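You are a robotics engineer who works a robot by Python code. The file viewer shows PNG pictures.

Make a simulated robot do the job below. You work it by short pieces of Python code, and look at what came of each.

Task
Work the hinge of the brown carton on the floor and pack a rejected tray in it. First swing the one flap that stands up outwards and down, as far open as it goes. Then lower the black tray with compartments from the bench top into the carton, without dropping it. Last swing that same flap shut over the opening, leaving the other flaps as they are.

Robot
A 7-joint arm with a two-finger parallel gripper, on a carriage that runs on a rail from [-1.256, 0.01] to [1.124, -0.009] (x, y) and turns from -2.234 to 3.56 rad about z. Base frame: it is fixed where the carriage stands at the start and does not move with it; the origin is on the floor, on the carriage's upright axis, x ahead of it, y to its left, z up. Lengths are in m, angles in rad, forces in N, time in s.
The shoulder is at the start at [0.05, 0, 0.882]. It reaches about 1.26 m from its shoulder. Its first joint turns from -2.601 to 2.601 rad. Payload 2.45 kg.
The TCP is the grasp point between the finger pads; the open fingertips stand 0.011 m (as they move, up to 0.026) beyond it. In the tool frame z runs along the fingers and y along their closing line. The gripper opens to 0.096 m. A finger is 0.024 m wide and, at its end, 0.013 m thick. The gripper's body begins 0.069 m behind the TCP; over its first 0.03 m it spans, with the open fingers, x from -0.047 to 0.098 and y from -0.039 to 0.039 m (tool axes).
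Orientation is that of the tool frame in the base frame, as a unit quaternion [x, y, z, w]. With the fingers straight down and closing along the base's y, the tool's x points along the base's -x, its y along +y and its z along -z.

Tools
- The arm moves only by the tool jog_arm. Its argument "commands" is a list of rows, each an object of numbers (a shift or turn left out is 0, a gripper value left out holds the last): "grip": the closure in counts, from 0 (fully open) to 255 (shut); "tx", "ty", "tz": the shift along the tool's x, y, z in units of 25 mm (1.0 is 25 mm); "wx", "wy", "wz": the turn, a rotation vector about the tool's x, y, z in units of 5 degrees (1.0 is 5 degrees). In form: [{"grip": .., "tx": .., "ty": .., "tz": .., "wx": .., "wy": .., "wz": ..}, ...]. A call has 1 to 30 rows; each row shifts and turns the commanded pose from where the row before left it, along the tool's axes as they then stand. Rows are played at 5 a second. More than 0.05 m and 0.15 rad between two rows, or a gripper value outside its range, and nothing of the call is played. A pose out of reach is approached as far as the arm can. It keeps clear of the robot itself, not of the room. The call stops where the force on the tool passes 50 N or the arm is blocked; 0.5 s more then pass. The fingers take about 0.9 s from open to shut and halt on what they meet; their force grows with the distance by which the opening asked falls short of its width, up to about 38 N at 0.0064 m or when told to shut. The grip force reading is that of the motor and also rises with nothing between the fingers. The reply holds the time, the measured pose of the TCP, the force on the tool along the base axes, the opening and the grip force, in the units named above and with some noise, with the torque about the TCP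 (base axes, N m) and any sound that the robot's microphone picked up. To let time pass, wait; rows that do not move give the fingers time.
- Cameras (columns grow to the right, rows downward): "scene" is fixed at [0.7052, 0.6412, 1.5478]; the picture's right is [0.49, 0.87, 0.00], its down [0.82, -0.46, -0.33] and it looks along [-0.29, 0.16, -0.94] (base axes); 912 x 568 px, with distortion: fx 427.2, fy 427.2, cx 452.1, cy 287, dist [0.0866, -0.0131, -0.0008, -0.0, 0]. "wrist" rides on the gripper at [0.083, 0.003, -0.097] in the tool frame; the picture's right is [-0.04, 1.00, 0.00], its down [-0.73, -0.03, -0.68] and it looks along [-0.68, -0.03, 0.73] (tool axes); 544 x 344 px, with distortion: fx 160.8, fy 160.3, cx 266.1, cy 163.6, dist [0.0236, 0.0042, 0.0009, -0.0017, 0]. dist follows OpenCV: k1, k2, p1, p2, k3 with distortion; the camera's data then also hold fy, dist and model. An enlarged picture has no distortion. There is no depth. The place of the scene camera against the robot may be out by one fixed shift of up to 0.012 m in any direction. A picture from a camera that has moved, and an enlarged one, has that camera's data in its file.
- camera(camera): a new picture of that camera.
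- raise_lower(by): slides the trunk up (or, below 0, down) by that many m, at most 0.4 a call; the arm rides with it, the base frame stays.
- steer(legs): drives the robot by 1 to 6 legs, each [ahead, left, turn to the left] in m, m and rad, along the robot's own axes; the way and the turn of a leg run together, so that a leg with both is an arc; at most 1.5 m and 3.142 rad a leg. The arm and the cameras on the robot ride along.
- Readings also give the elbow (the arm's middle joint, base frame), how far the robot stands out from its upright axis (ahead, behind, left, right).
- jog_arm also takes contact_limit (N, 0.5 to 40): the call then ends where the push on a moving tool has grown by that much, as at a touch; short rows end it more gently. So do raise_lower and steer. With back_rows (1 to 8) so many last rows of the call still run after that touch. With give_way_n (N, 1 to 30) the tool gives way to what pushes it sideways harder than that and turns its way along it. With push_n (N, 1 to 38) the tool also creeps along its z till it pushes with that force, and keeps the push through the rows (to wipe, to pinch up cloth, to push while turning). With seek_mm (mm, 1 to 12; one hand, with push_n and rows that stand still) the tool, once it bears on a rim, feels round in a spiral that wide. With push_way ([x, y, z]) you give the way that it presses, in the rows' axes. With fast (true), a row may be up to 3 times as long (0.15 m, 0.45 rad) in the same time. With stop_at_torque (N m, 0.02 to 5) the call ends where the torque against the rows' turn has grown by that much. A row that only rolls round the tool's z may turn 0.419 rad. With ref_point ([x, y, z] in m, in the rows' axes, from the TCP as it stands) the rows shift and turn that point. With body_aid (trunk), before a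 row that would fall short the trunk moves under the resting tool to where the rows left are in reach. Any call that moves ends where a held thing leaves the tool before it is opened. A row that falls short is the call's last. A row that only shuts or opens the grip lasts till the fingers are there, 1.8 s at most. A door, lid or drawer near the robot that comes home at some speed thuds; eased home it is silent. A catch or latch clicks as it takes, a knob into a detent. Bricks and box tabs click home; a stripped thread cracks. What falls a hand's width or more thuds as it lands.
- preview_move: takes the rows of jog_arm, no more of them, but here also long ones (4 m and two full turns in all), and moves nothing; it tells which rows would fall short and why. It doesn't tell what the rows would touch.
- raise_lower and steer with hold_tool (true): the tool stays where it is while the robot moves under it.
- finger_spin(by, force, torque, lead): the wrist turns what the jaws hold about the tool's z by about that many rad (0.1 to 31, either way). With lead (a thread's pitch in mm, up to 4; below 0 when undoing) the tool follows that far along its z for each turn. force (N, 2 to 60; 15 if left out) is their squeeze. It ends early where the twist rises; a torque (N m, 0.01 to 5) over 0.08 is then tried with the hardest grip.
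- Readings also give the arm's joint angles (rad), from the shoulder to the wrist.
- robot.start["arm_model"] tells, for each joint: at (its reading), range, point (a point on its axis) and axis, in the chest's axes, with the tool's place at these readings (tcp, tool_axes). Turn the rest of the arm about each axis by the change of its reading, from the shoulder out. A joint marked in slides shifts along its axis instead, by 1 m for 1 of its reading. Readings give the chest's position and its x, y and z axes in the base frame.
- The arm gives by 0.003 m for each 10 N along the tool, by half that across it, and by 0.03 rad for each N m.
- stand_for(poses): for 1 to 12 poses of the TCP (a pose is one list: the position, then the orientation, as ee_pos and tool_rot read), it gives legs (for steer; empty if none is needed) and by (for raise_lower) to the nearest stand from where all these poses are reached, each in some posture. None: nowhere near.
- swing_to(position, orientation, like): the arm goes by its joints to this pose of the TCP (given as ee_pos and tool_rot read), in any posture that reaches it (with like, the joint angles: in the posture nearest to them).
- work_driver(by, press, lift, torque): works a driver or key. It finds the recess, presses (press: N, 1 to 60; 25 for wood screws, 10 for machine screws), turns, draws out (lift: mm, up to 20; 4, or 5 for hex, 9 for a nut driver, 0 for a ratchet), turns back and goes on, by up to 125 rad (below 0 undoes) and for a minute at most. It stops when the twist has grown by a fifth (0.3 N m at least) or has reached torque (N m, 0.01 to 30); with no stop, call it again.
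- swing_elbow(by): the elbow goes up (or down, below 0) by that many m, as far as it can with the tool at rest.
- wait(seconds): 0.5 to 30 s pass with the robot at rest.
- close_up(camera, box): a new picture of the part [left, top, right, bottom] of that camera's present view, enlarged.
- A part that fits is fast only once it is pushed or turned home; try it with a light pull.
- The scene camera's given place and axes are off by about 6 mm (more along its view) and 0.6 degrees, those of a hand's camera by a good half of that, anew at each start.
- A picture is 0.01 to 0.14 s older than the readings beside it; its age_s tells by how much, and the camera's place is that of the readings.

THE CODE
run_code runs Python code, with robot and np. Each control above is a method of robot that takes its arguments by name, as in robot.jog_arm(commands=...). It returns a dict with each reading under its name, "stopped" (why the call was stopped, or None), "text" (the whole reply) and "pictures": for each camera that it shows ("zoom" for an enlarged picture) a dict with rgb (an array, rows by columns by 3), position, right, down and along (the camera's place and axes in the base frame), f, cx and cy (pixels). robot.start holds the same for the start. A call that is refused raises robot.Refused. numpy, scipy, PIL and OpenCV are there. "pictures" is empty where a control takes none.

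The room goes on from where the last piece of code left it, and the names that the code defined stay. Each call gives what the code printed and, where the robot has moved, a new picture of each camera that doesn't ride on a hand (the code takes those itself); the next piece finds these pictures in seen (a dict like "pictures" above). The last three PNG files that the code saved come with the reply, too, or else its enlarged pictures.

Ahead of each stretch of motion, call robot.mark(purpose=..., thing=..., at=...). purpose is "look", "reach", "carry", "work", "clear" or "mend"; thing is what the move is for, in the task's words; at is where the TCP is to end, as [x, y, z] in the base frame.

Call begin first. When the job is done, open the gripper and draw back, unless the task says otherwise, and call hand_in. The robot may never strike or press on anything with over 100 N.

Request:
begin()

```text
The code runs in /workdir/runs/start0.
t: 0.0
ee_pos: [0.0712, 0.6859, 0.9926]
tool_rot: [-0.001, 1.0, 0.004, 0.0]
ft_force: [-0.2, -0.2, -0.7]
moment: [-0.01, -0.02, -0.01]
finger_gap: 0.096
gripper_force: 0.0
joint angles: [-1.539, 2.016, 0.145, 0.152, 0.0, -2.011, 1.539]
elbow: [0.067, 0.5919, 1.1651]
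trunk travel left (down, up): [-0.387, 0.323]
robot x, y, heading: [0.001, 0.0023, 0.004]
stands out: [1.335, 1.467, 0.754, 0.219]
chest position: [-0.0004, -0.0006, 0.8823]
chest axes: [[1.0, 0.0, 0.0], [0.0, 1.0, 0.0], [0.0, 0.0, 1.0]]
at 0 s; pictures: scene
```

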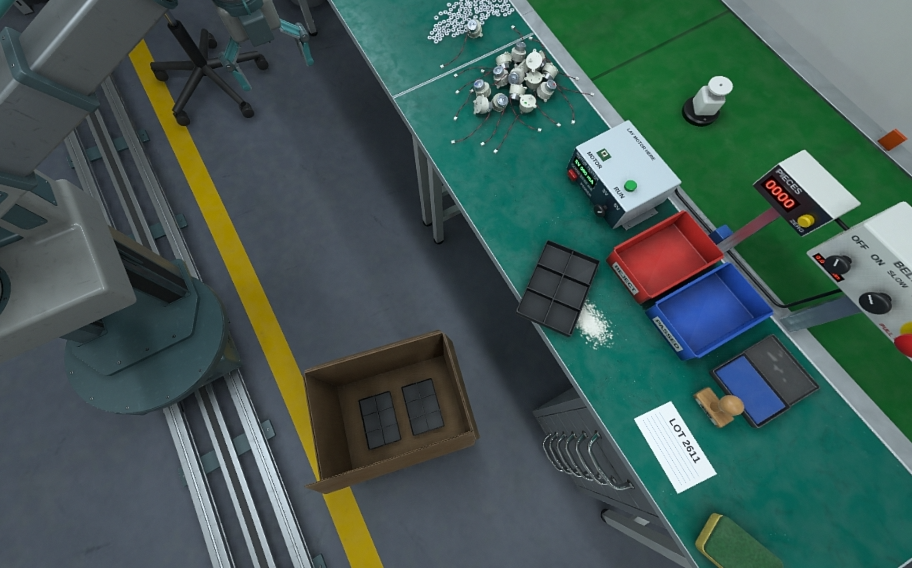

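```python
import json
s=robot.start
for k,v in s.items():
    if k!='pictures': print(k, v)
for k,p in s['pictures'].items():
    print(k,{a:b for a,b in p.items() if a!='rgb'})
z=robot.close_up(camera='scene',box=[280,310,500,510])
z=robot.close_up(camera='scene',box=[495,225,635,355])
w=robot.camera(camera='wrist')
print({a:b for a,b in w['pictures']['wrist'].items() if a!='rgb'})
```

```text
stopped None
text t: 0.0
ee_pos: [0.0712, 0.6859, 0.9926]
tool_rot: [-0.001, 1.0, 0.004, 0.0]
ft_force: [-0.2, -0.2, -0.7]
moment: [-0.01, -0.02, -0.01]
finger_gap: 0.096
gripper_force: 0.0
joint angles: [-1.539, 2.016, 0.145, 0.152, 0.0, -2.011, 1.539]
elbow: [0.067, 0.5919, 1.1651]
trunk travel left (down, up): [-0.387, 0.323]
robot x, y, heading: [0.001, 0.0023, 0.004]
stands out: [1.335, 1.467, 0.754, 0.219]
chest position: [-0.0004, -0.0006, 0.8823]
chest axes: [[1.0, 0.0, 0.0], [0.0, 1.0, 0.0], [0.0, 0.0, 1.0]]
t 0.0
ee_pos [0.0712, 0.6859, 0.9926]
tool_rot [-0.001, 1.0, 0.004, 0.0]
ft_force [-0.2, -0.2, -0.7]
moment [-0.01, -0.02, -0.01]
finger_gap 0.096
gripper_force 0.0
joint angles [-1.539, 2.016, 0.145, 0.152, 0.0, -2.011, 1.539]
elbow [0.067, 0.5919, 1.1651]
trunk travel left (down, up) [-0.387, 0.323]
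robot x, y, heading [0.001, 0.0023, 0.004]
stands out [1.335, 1.467, 0.754, 0.219]
chest position [-0.0004, -0.0006, 0.8823]
chest axes [[1.0, 0.0, 0.0], [0.0, 1.0, 0.0], [0.0, 0.0, 1.0]]
arm_model {'at': [-1.53868, 2.01655, 0.14486, 0.15272, 0.0, -2.00992, 1.53868], 'range': [[-2.56563, 2.56563], [0.66323, 2.40855], [0.0, 0.29671], [0.0, 0.29671], [-2.86234, 2.86234], [-2.00713, 2.00713], [-3.00197, 3.00197]], 'point': [[0.05, 0.0, -0.13], [0.05, 0.0, 0.0], [0.064, 0.4373, 0.209], [0.069, 0.593, 0.2835], [0.069, 0.593, 0.2835], [0.0719, 0.6831, 0.3266], [0.0719, 0.6836, 0.2616]], 'axis': [[0.0, 0.0, -1.0], [0.9995, -0.032, 0.0], [0.0289, 0.9018, 0.4311], [0.0289, 0.9018, 0.4311], [0.0289, 0.9018, 0.4311], [0.9995, -0.0321, 0.0001], [0.0003, 0.0065, -1.0]], 'slides': [False, False, True, True, False, False, False], 'tcp': [0.072, 0.6846, 0.11], 'tool_axes': [[-1.0, 0.0, -0.0003], [0.0, 1.0, 0.0065], [0.0003, 0.0065, -1.0]]}
scene {'position': array([0.7052, 0.6412, 1.5478]), 'right': array([0.4886, 0.8725, 0.    ]), 'down': array([ 0.8243, -0.4616, -0.3277]), 'along': array([-0.2859,  0.1601, -0.9448]), 'f': 427.2, 'cx': 452.1, 'cy': 287.0, 'fy': 427.2, 'dist': array([ 0.0866, -0.0131, -0.0008, -0.    ,  0.    ]), 'model': 'radial', 'age_s': 0.107}
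wrist {'position': array([-0.0119,  0.6876,  1.088 ]), 'right': array([0.0398, 0.9992, 0.0068]), 'down': array([ 0.7333, -0.0339,  0.6792]), 'along': array([ 0.6788, -0.022 , -0.7339]), 'f': 160.8, 'cx': 266.1, 'cy': 163.6, 'fy': 160.3, 'dist': array([ 0.0236,  0.0042,  0.0009, -0.0017,  0.    ]), 'model': 'radial', 'age_s': 0.116}
{'position': array([-0.0119,  0.6876,  1.088 ]), 'right': array([0.0398, 0.9992, 0.0068]), 'down': array([ 0.7333, -0.0339,  0.6792]), 'along': array([ 0.6788, -0.022 , -0.7339]), 'f': 160.8, 'cx': 266.1, 'cy': 163.6, 'fy': 160.3, 'dist': array([ 0.0236,  0.0042,  0.0009, -0.0017,  0.    ]), 'model': 'radial', 'age_s': 0.116}
at 0 s; pictures: 002_zoom.png, 003_zoom.png
```

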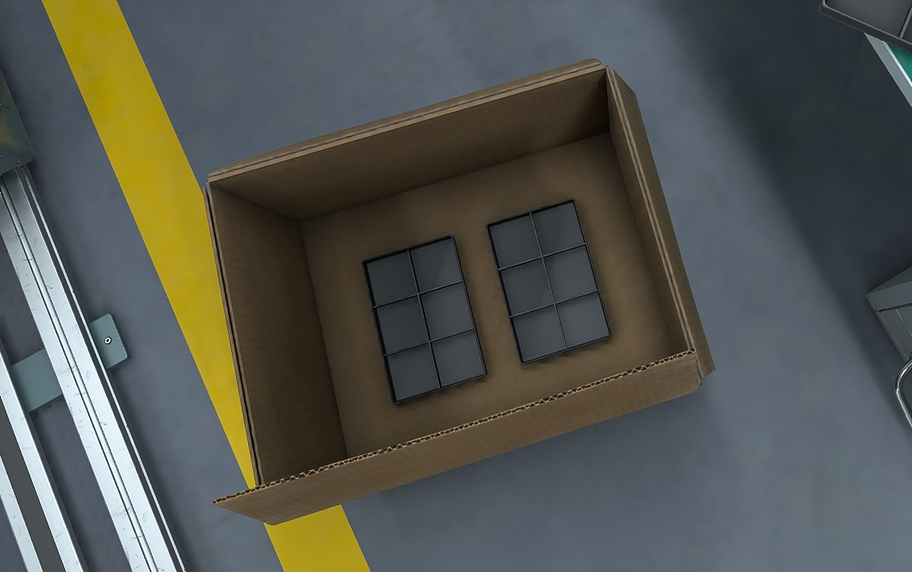

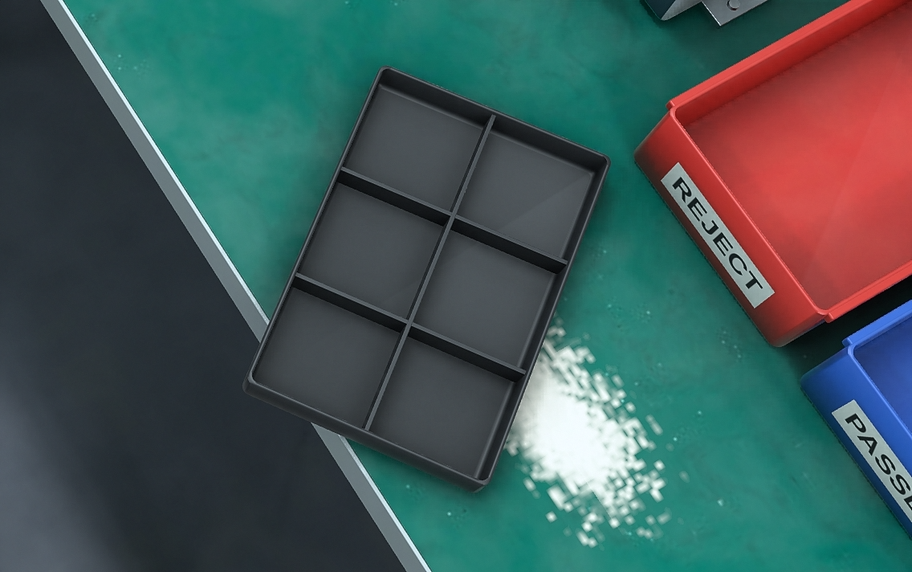

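```python
from PIL import Image
import cv2
from scipy.spatial.transform import Rotation as R
def save(p,name,scale=1):
    im=Image.fromarray(p['rgb'] if isinstance(p,dict) else p)
    if scale!=1: im=im.resize((int(im.width*scale),int(im.height*scale)),Image.LANCZOS)
    im.save(name)
W0=w['pictures']['wrist']
S0=s['pictures']['scene']
save(W0,'w0.png',2)
ZC=robot.close_up(camera='scene',box=[280,310,500,510])['pictures']['zoom']
ZT=robot.close_up(camera='scene',box=[495,225,635,355])['pictures']['zoom']
print({a:b for a,b in ZC.items() if a!='rgb'})
save(S0,'s0.png',2)
```

```text
{'position': array([0.7052, 0.6412, 1.5478]), 'right': array([0.4886, 0.8725, 0.    ]), 'down': array([ 0.8243, -0.4616, -0.3277]), 'along': array([-0.2859,  0.1601, -0.9448]), 'f': 1248.6, 'cx': 634.1, 'cy': -66.5, 'age_s': 0.107}
at 0 s; pictures: w0.png, s0.png
```

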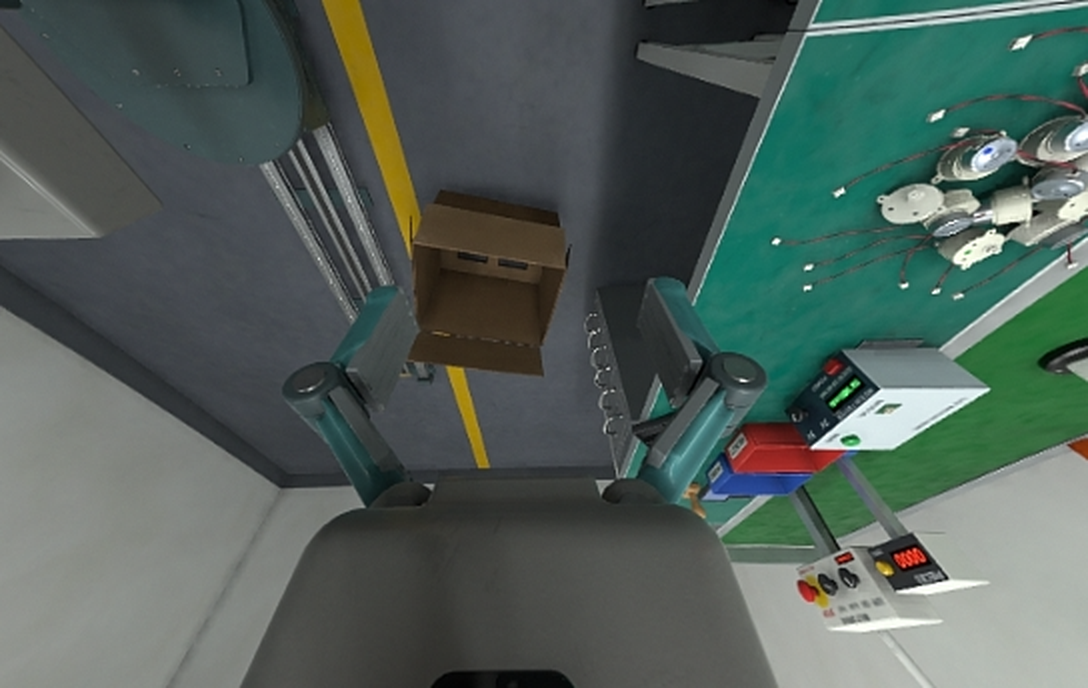

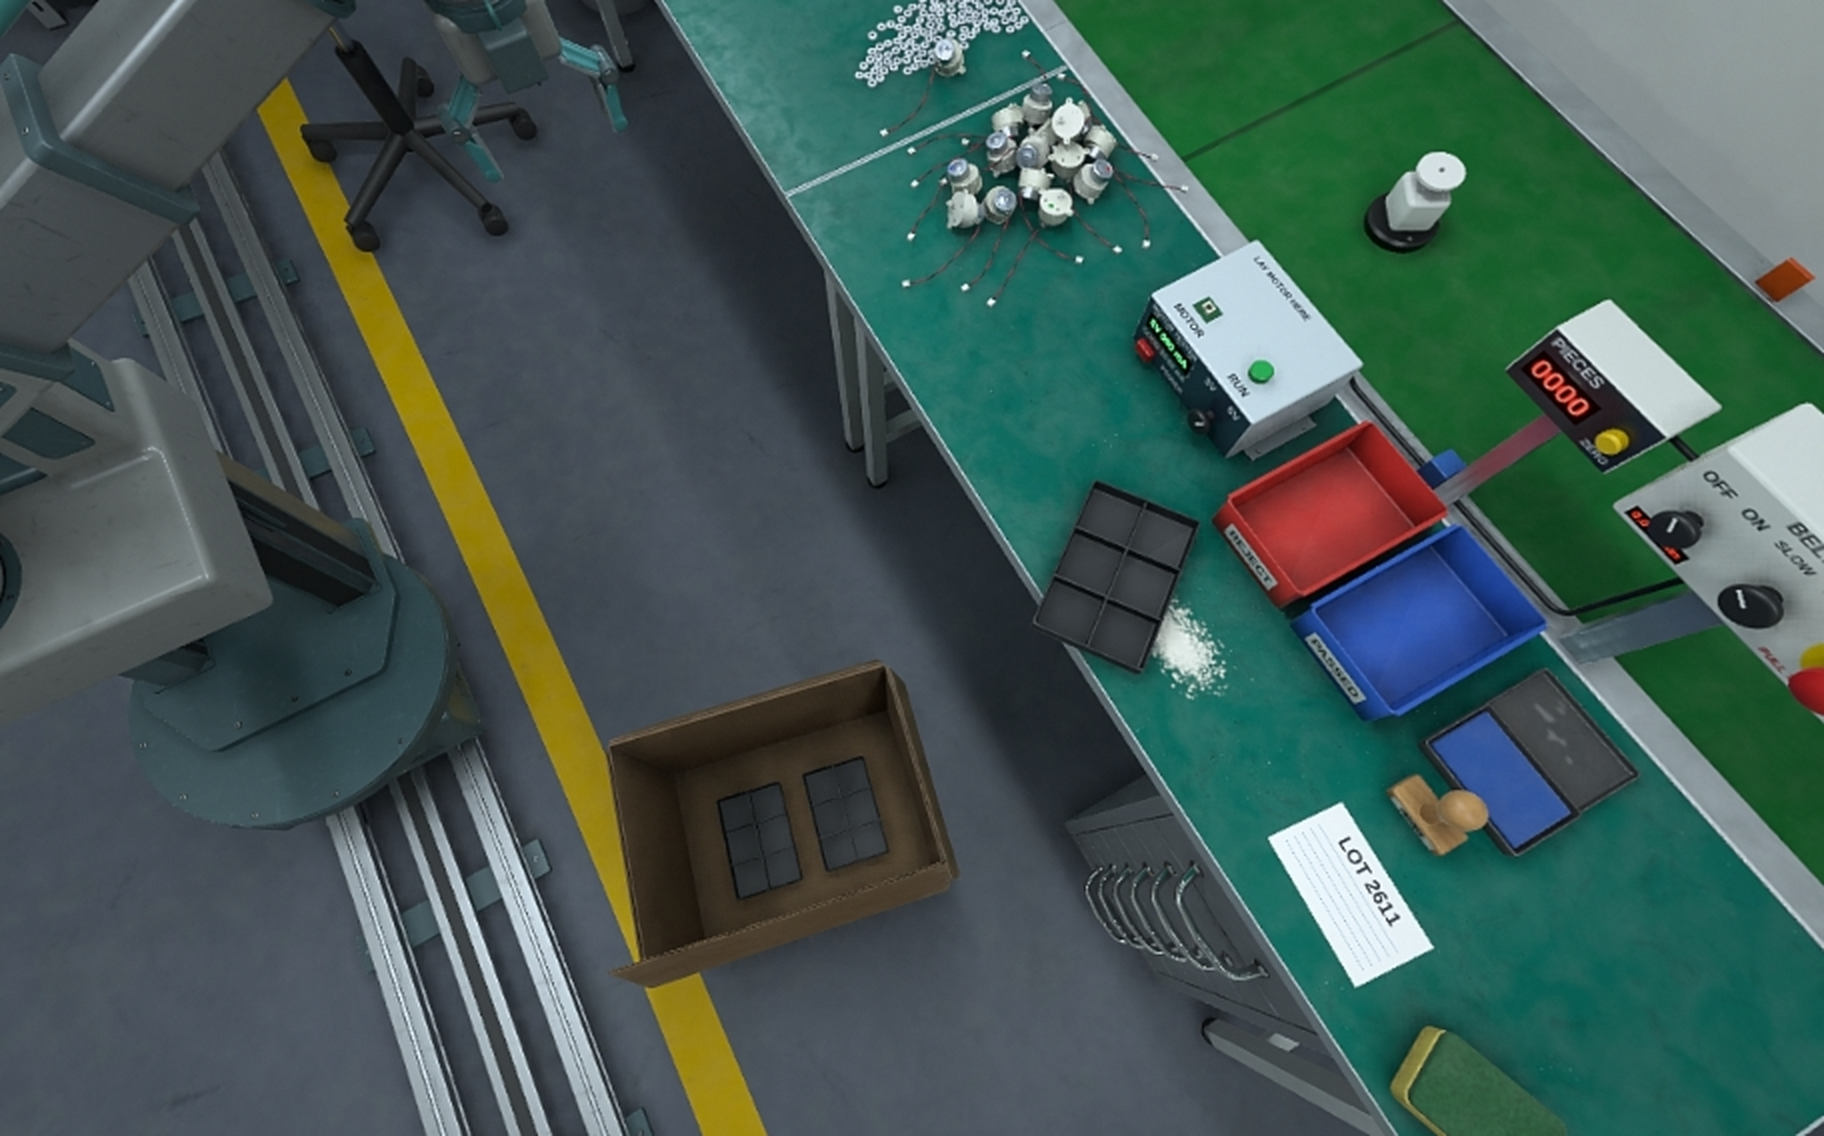

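```python
WC=robot.close_up(camera='wrist',box=[190,85,300,195])['pictures']['zoom']
WT=robot.close_up(camera='wrist',box=[295,180,385,250])['pictures']['zoom']
print(WC['rgb'].shape,{a:b for a,b in WC.items() if a!='rgb'})
save(WC,'wc.png',2);save(WT,'wt.png',2);save(ZC,'zc.png',2)
```

```text
(346, 544, 3) {'position': array([-0.0119,  0.6876,  1.088 ]), 'right': array([0.0398, 0.9992, 0.0068]), 'down': array([ 0.7333, -0.0339,  0.6792]), 'along': array([ 0.6788, -0.022 , -0.7339]), 'f': 505.3, 'cx': 337.2, 'cy': 246.5, 'age_s': 0.116}
at 0 s; pictures: wc.png, wt.png, zc.png
```

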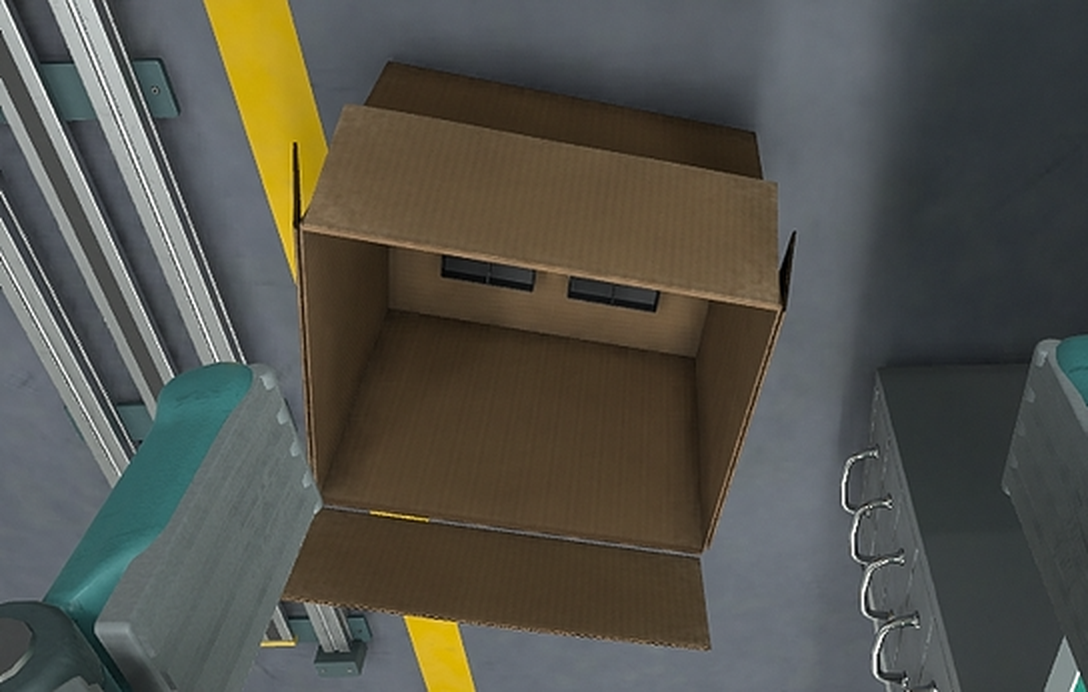

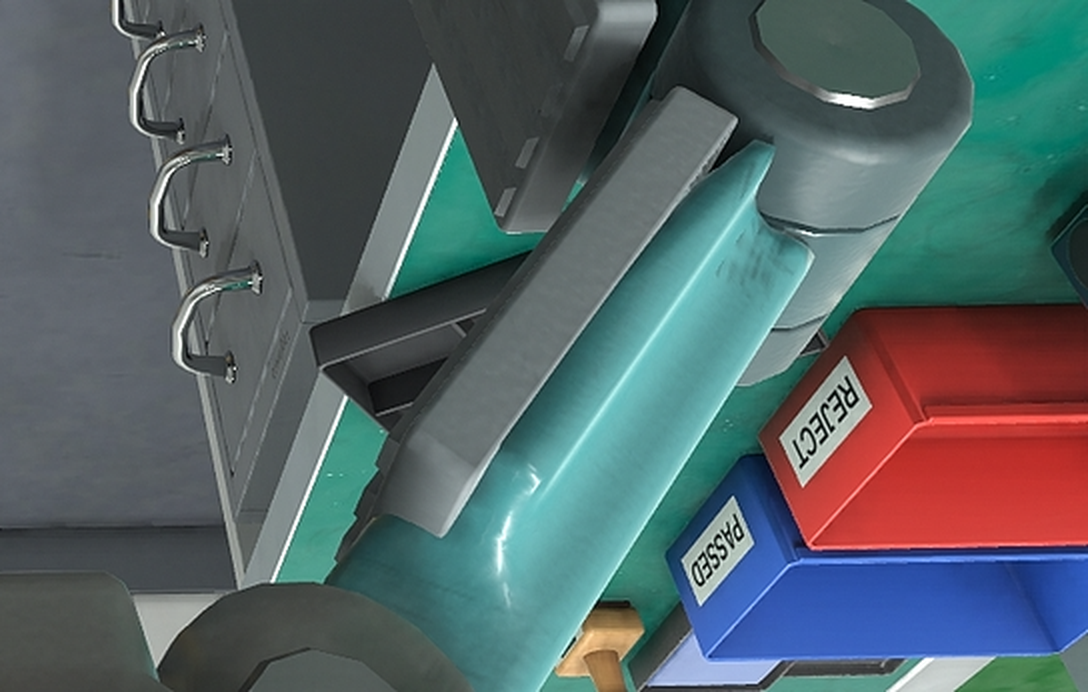

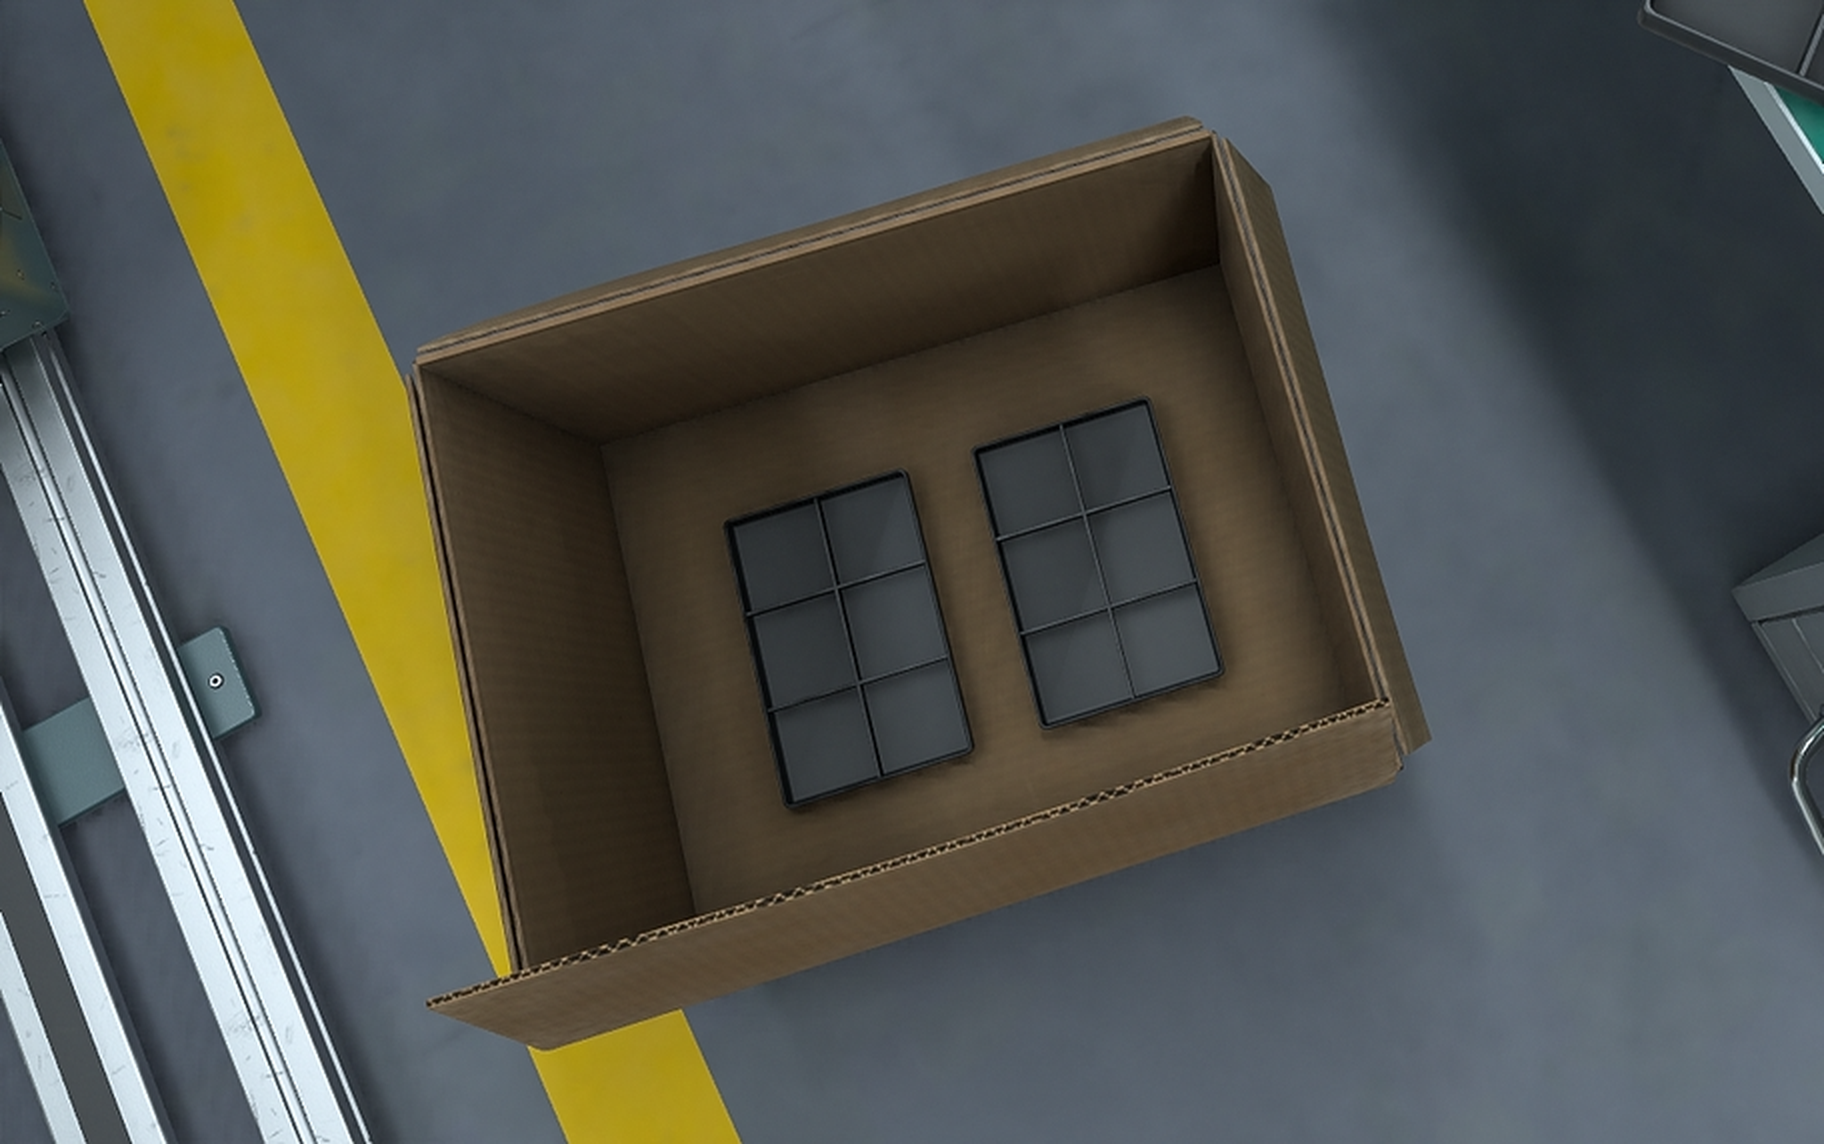

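```python
np.set_printoptions(precision=4,suppress=True)
def ray(p,u,v):
    f=p['f'];fy=p.get('fy',f)
    if p.get('dist') is not None:
        K=np.array([[f,0,p['cx']],[0,fy,p['cy']],[0,0,1.]])
        x,y=cv2.undistortPoints(np.array([[[u,v]]],float),K,np.array(p['dist'],float))[0,0]
    else: x,y=(u-p['cx'])/f,(v-p['cy'])/fy
    d=x*np.array(p['right'])+y*np.array(p['down'])+np.array(p['along'])
    return np.array(p['position'],float),d/np.linalg.norm(d)
def proj(p,X):
    X=np.atleast_2d(X)-np.array(p['position'])
    c=np.stack([X@np.array(p['right']),X@np.array(p['down']),X@np.array(p['along'])],1)
    f=p['f'];fy=p.get('fy',f)
    K=np.array([[f,0,p['cx']],[0,fy,p['cy']],[0,0,1.]])
    d=np.array(p['dist'],float) if p.get('dist') is not None else np.zeros(5)
    return cv2.projectPoints(c,np.zeros(3),np.zeros(3),K,d)[0][:,0]
def tri(*rs):
    A=np.zeros((3,3));b=np.zeros(3)
    for o,d in rs:
        M=np.eye(3)-np.outer(d,d);A+=M;b+=M@o
    X=np.linalg.solve(A,b)
    return X,[round(float(np.linalg.norm(np.cross(X-o,d))),4) for o,d in rs]
def onz(r,z):
    o,d=r;return o+d*(z-o[2])/d[2]
def r2(p,u,v,sc=2): return ray(p,(u+.5)/sc-.5,(v+.5)/sc-.5)
pairs={'rim -x -y':((420,366),(304,231)),'rim -x +y':((1212,138),(779,309)),
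'flap top -y':((428,1003),(283,599)),'flap top +y':((1388,701),(710,649)),
'flap bot -y':((538,1048),(322,510)),'flap bot +y':((1398,768),(701,559)),
'tray1 +x -y':((787,807),(441,277)),'tray1 +x+y':((972,750),(535,291)),
'tray2 +x -y':((1043,727),(568,298)),'tray2 +x+y':((1222,672),(658,311)),
'+y flap -x tip':((1270,187),(795,232)),'-x flap +y tip':((1195,117),(777,183))}
for k,(a,b) in pairs.items():
    print(k,*tri(r2(ZC,*a),r2(WC,*b)))
for k,a in {'floor -x-y':(603,446),'floor -x+y':(1220,264)}.items(): print(k,onz(r2(ZC,*a),0.005))
for k,a in {'floor +x-y':(389,309),'floor +x+y':(696,358),'out -x-y':(389,62),'out -x+y':(755,132)}.items(): print(k,onz(r2(WC,*a),0.004))
print('tray corner top',tri(ray(ZT,249,379),r2(WT,321,368)))
print('tray corner bottom',tri(ray(ZT,244,391),r2(WT,310,329)))
```

```text
rim -x -y [0.3677 0.377  0.3557] [0.0055, 0.0055]
rim -x +y [0.4535 0.756  0.3609] [0.0055, 0.0055]
flap top -y [0.6348 0.3203 0.5067] [0.006, 0.006]
flap top +y [0.7177 0.6914 0.509 ] [0.0031, 0.0031]
flap bot -y [0.6644 0.31   0.3637] [0.0061, 0.0061]
flap bot +y [0.7459 0.6868 0.3692] [0.0025, 0.0025]
tray1 +x -y [0.6061 0.3863 0.0251] [0.0044, 0.0044]
tray1 +x+y [0.6303 0.4941 0.0248] [0.0061, 0.0061]
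tray2 +x -y [0.6392 0.5346 0.0292] [0.0049, 0.0049]
tray2 +x+y [0.6629 0.6407 0.0282] [0.0066, 0.0066]
+y flap -x tip [0.4618 0.7835 0.2158] [0.0053, 0.0053]
-x flap +y tip [0.4092 0.7654 0.2208] [0.0044, 0.0044]
floor -x-y [0.3648 0.37   0.005 ]
floor -x+y [0.4505 0.7492 0.005 ]
floor +x-y [0.6609 0.3113 0.004 ]
floor +x+y [0.7521 0.6921 0.004 ]
out -x-y [0.3626 0.3809 0.004 ]
out -x+y [0.454  0.7646 0.004 ]
tray corner top (array([0.5711, 0.8595, 0.771 ]), [0.0039, 0.0039])
tray corner bottom (array([0.5717, 0.8594, 0.7538]), [0.0038, 0.0038])
at 0 s; pictures: none, as the robot has not moved
```

```python
ZG=robot.close_up(camera='scene',box=[195,0,345,100])['pictures']['zoom']
ZH1=robot.close_up(camera='scene',box=[290,440,380,510])['pictures']['zoom']
WG=robot.close_up(camera='wrist',box=[130,120,400,290])['pictures']['zoom']
save(ZG,'zg.png',2);save(ZH1,'zh1.png',1);save(WG,'wg.png',2)
```

```text
at 0 s; pictures: zg.png, zh1.png, wg.png
```

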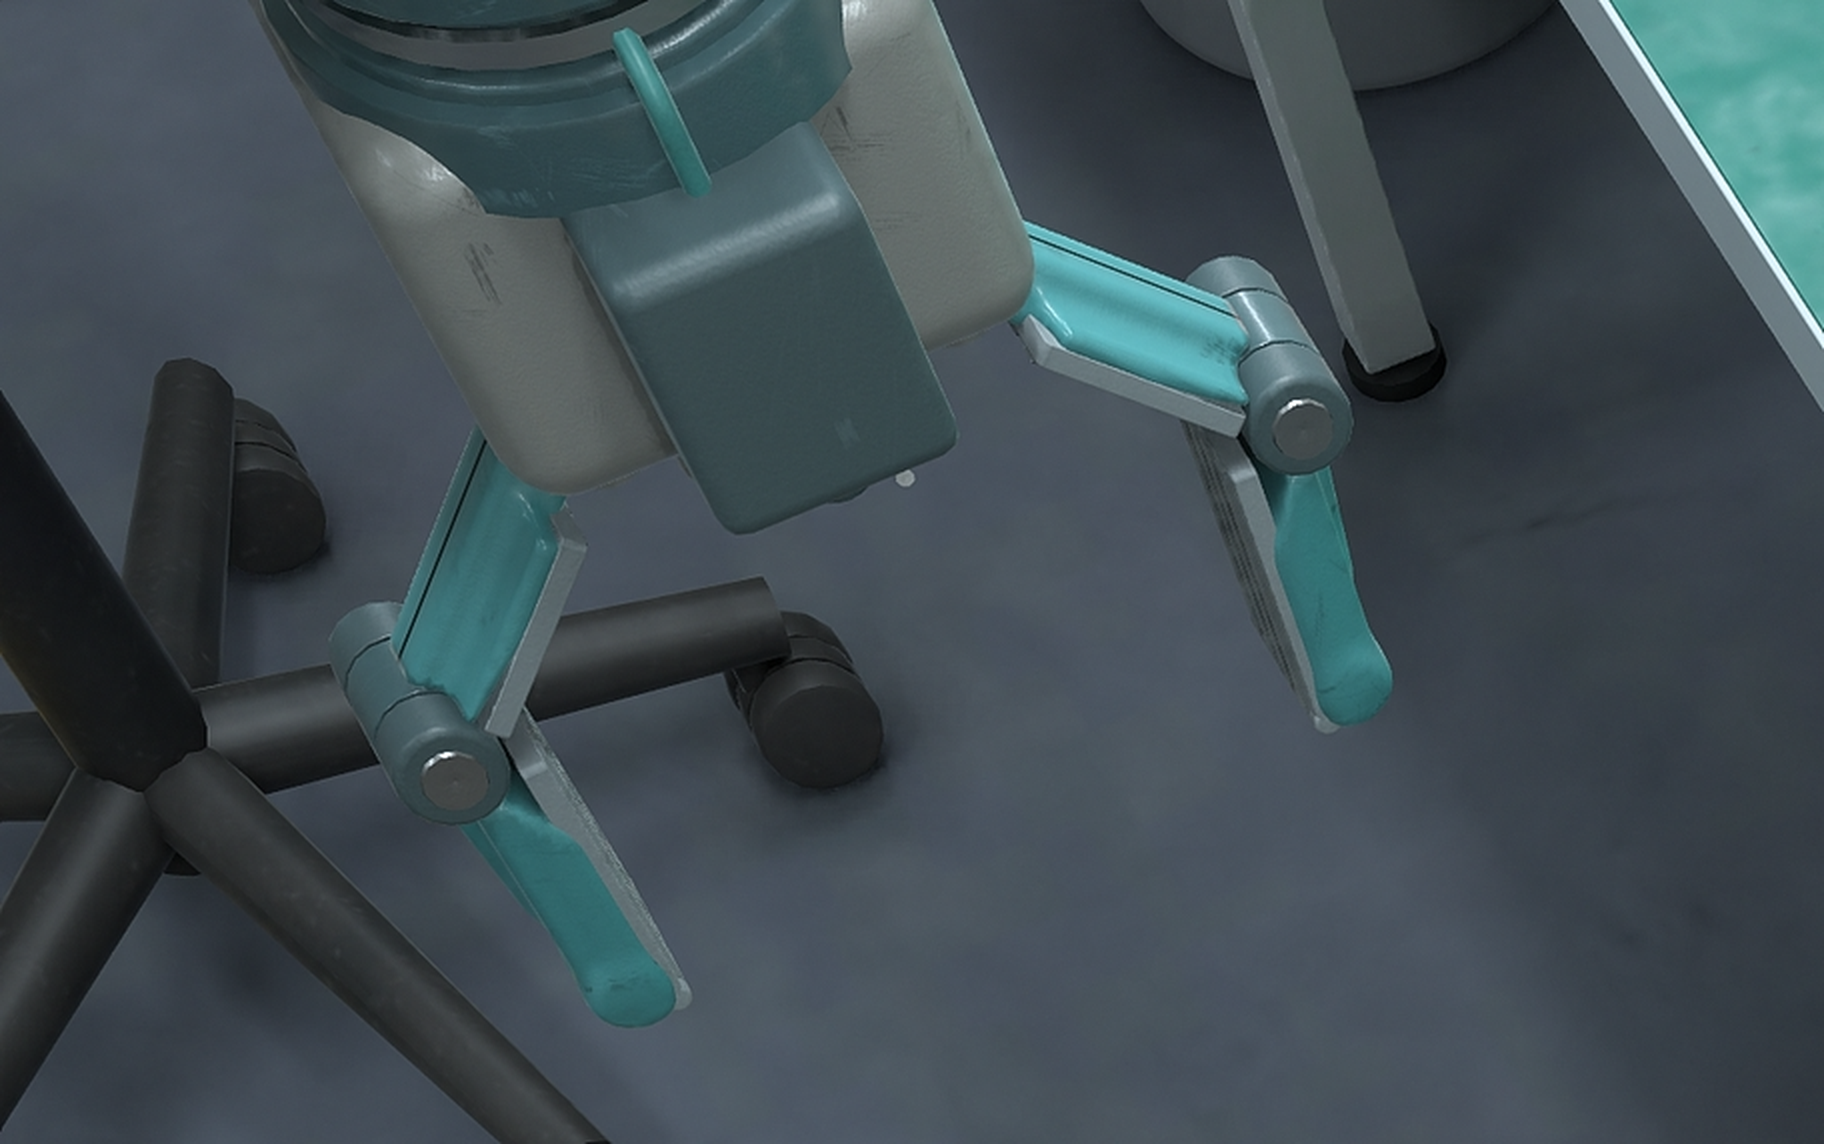

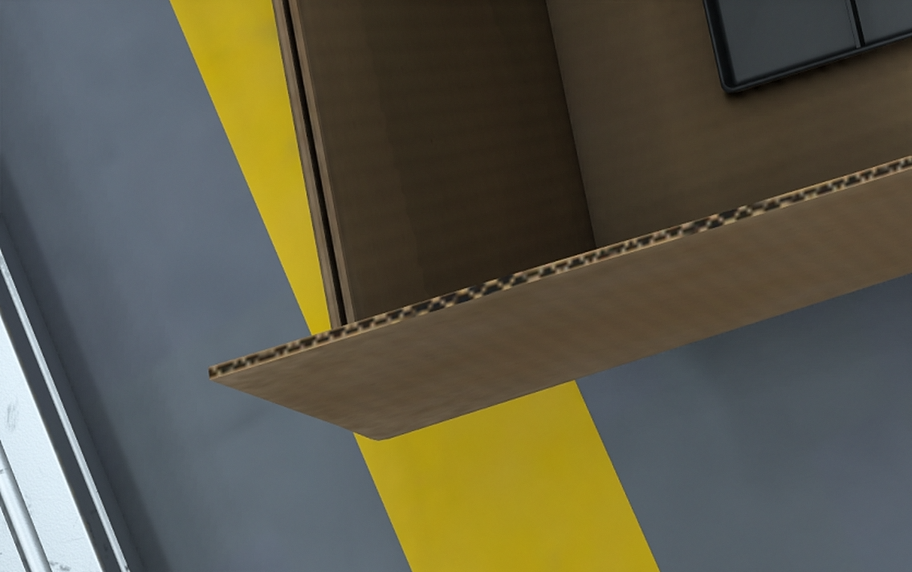

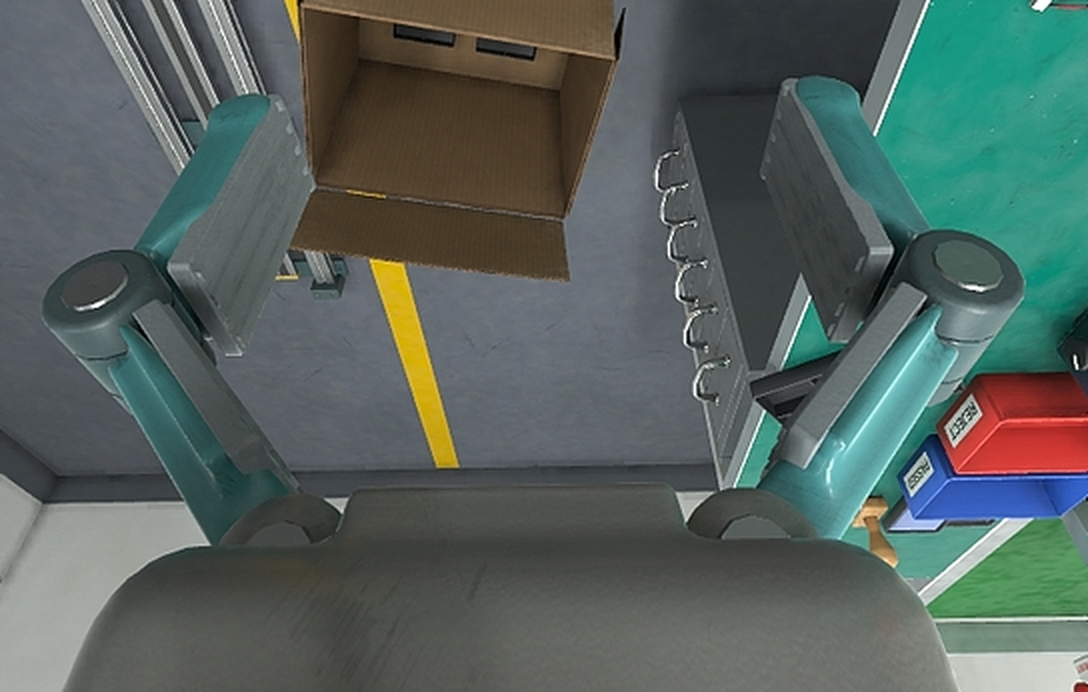

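```python
WA=robot.close_up(camera='wrist',box=[185,88,245,145])['pictures']['zoom']
WB=robot.close_up(camera='wrist',box=[245,95,305,152])['pictures']['zoom']
WD=robot.close_up(camera='wrist',box=[195,145,285,200])['pictures']['zoom']
save(WA,'wa.png',2);save(WB,'wb.png',2);save(WD,'wd.png',2)
```

```text
at 0 s; pictures: wa.png, wb.png, wd.png
```

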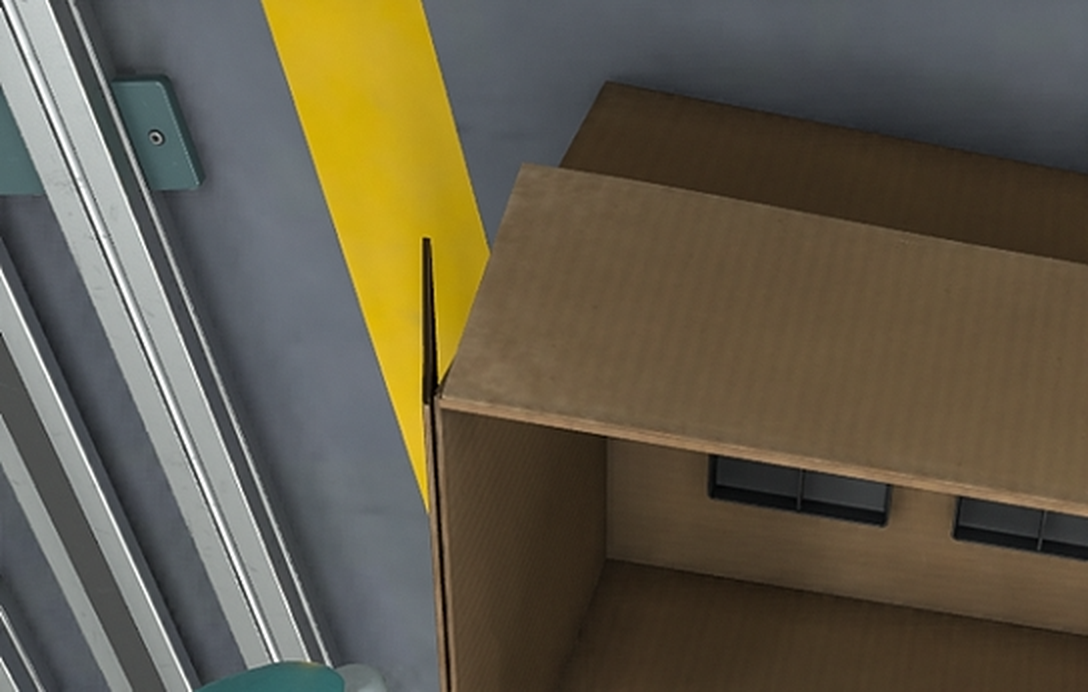

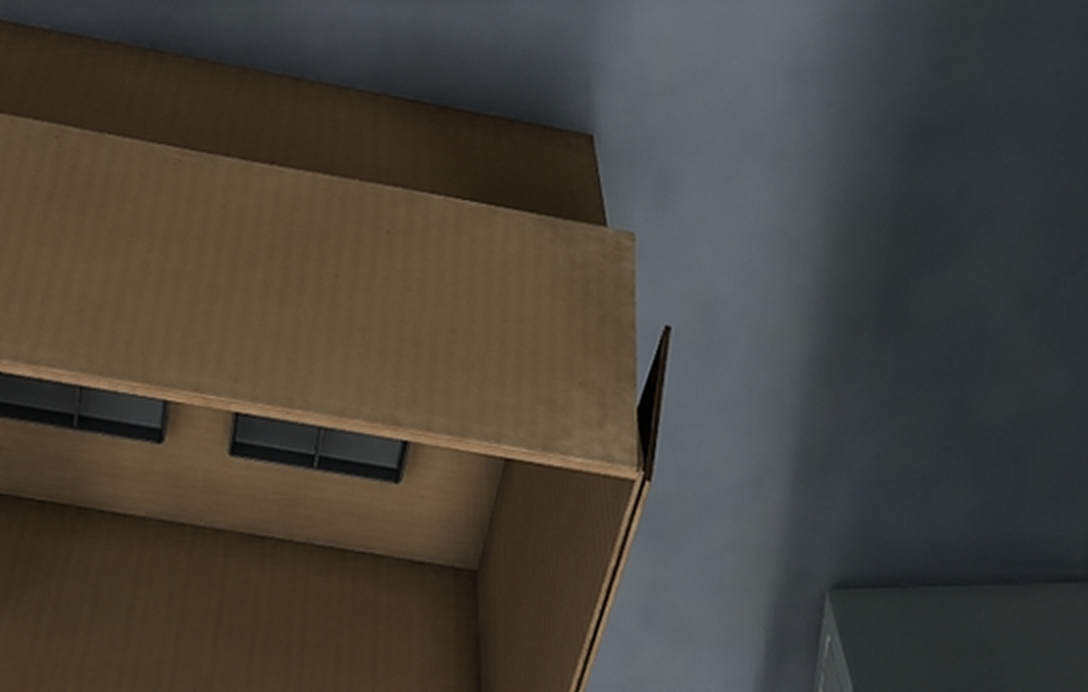

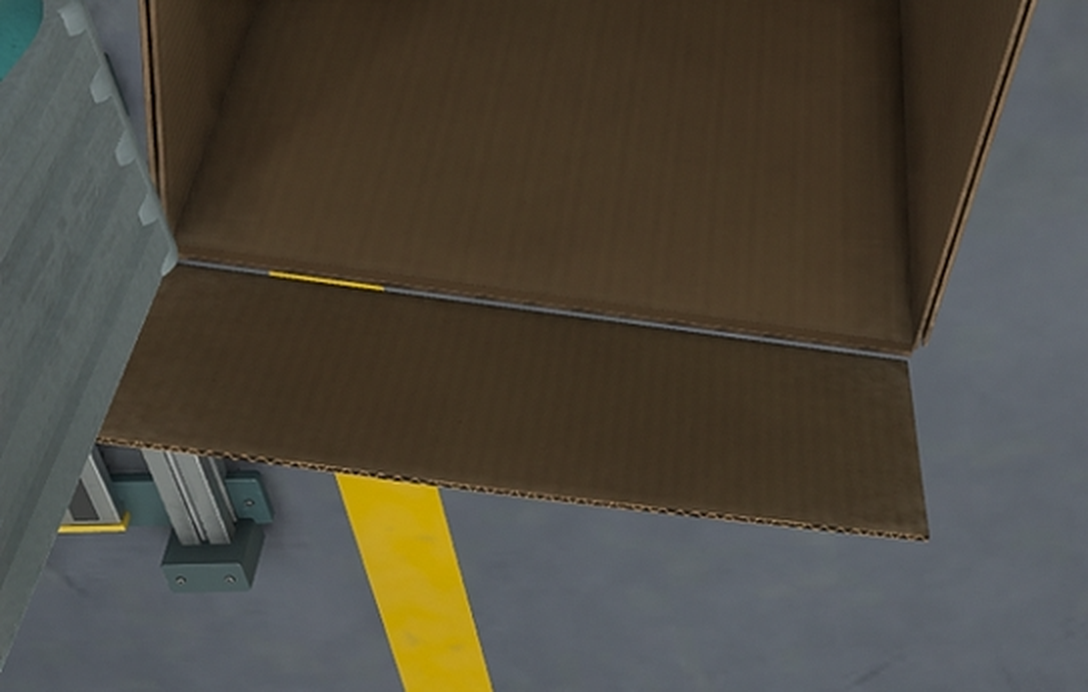

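```python
ZM=robot.close_up(camera='scene',box=[385,40,695,240])['pictures']['zoom']
WM=robot.close_up(camera='wrist',box=[340,5,544,160])['pictures']['zoom']
WN=robot.close_up(camera='wrist',box=[350,160,510,260])['pictures']['zoom']
save(ZM,'zm.png',2);save(WM,'wm.png',2);save(WN,'wn.png',2)
```

```text
at 0 s; pictures: zm.png, wm.png, wn.png
```

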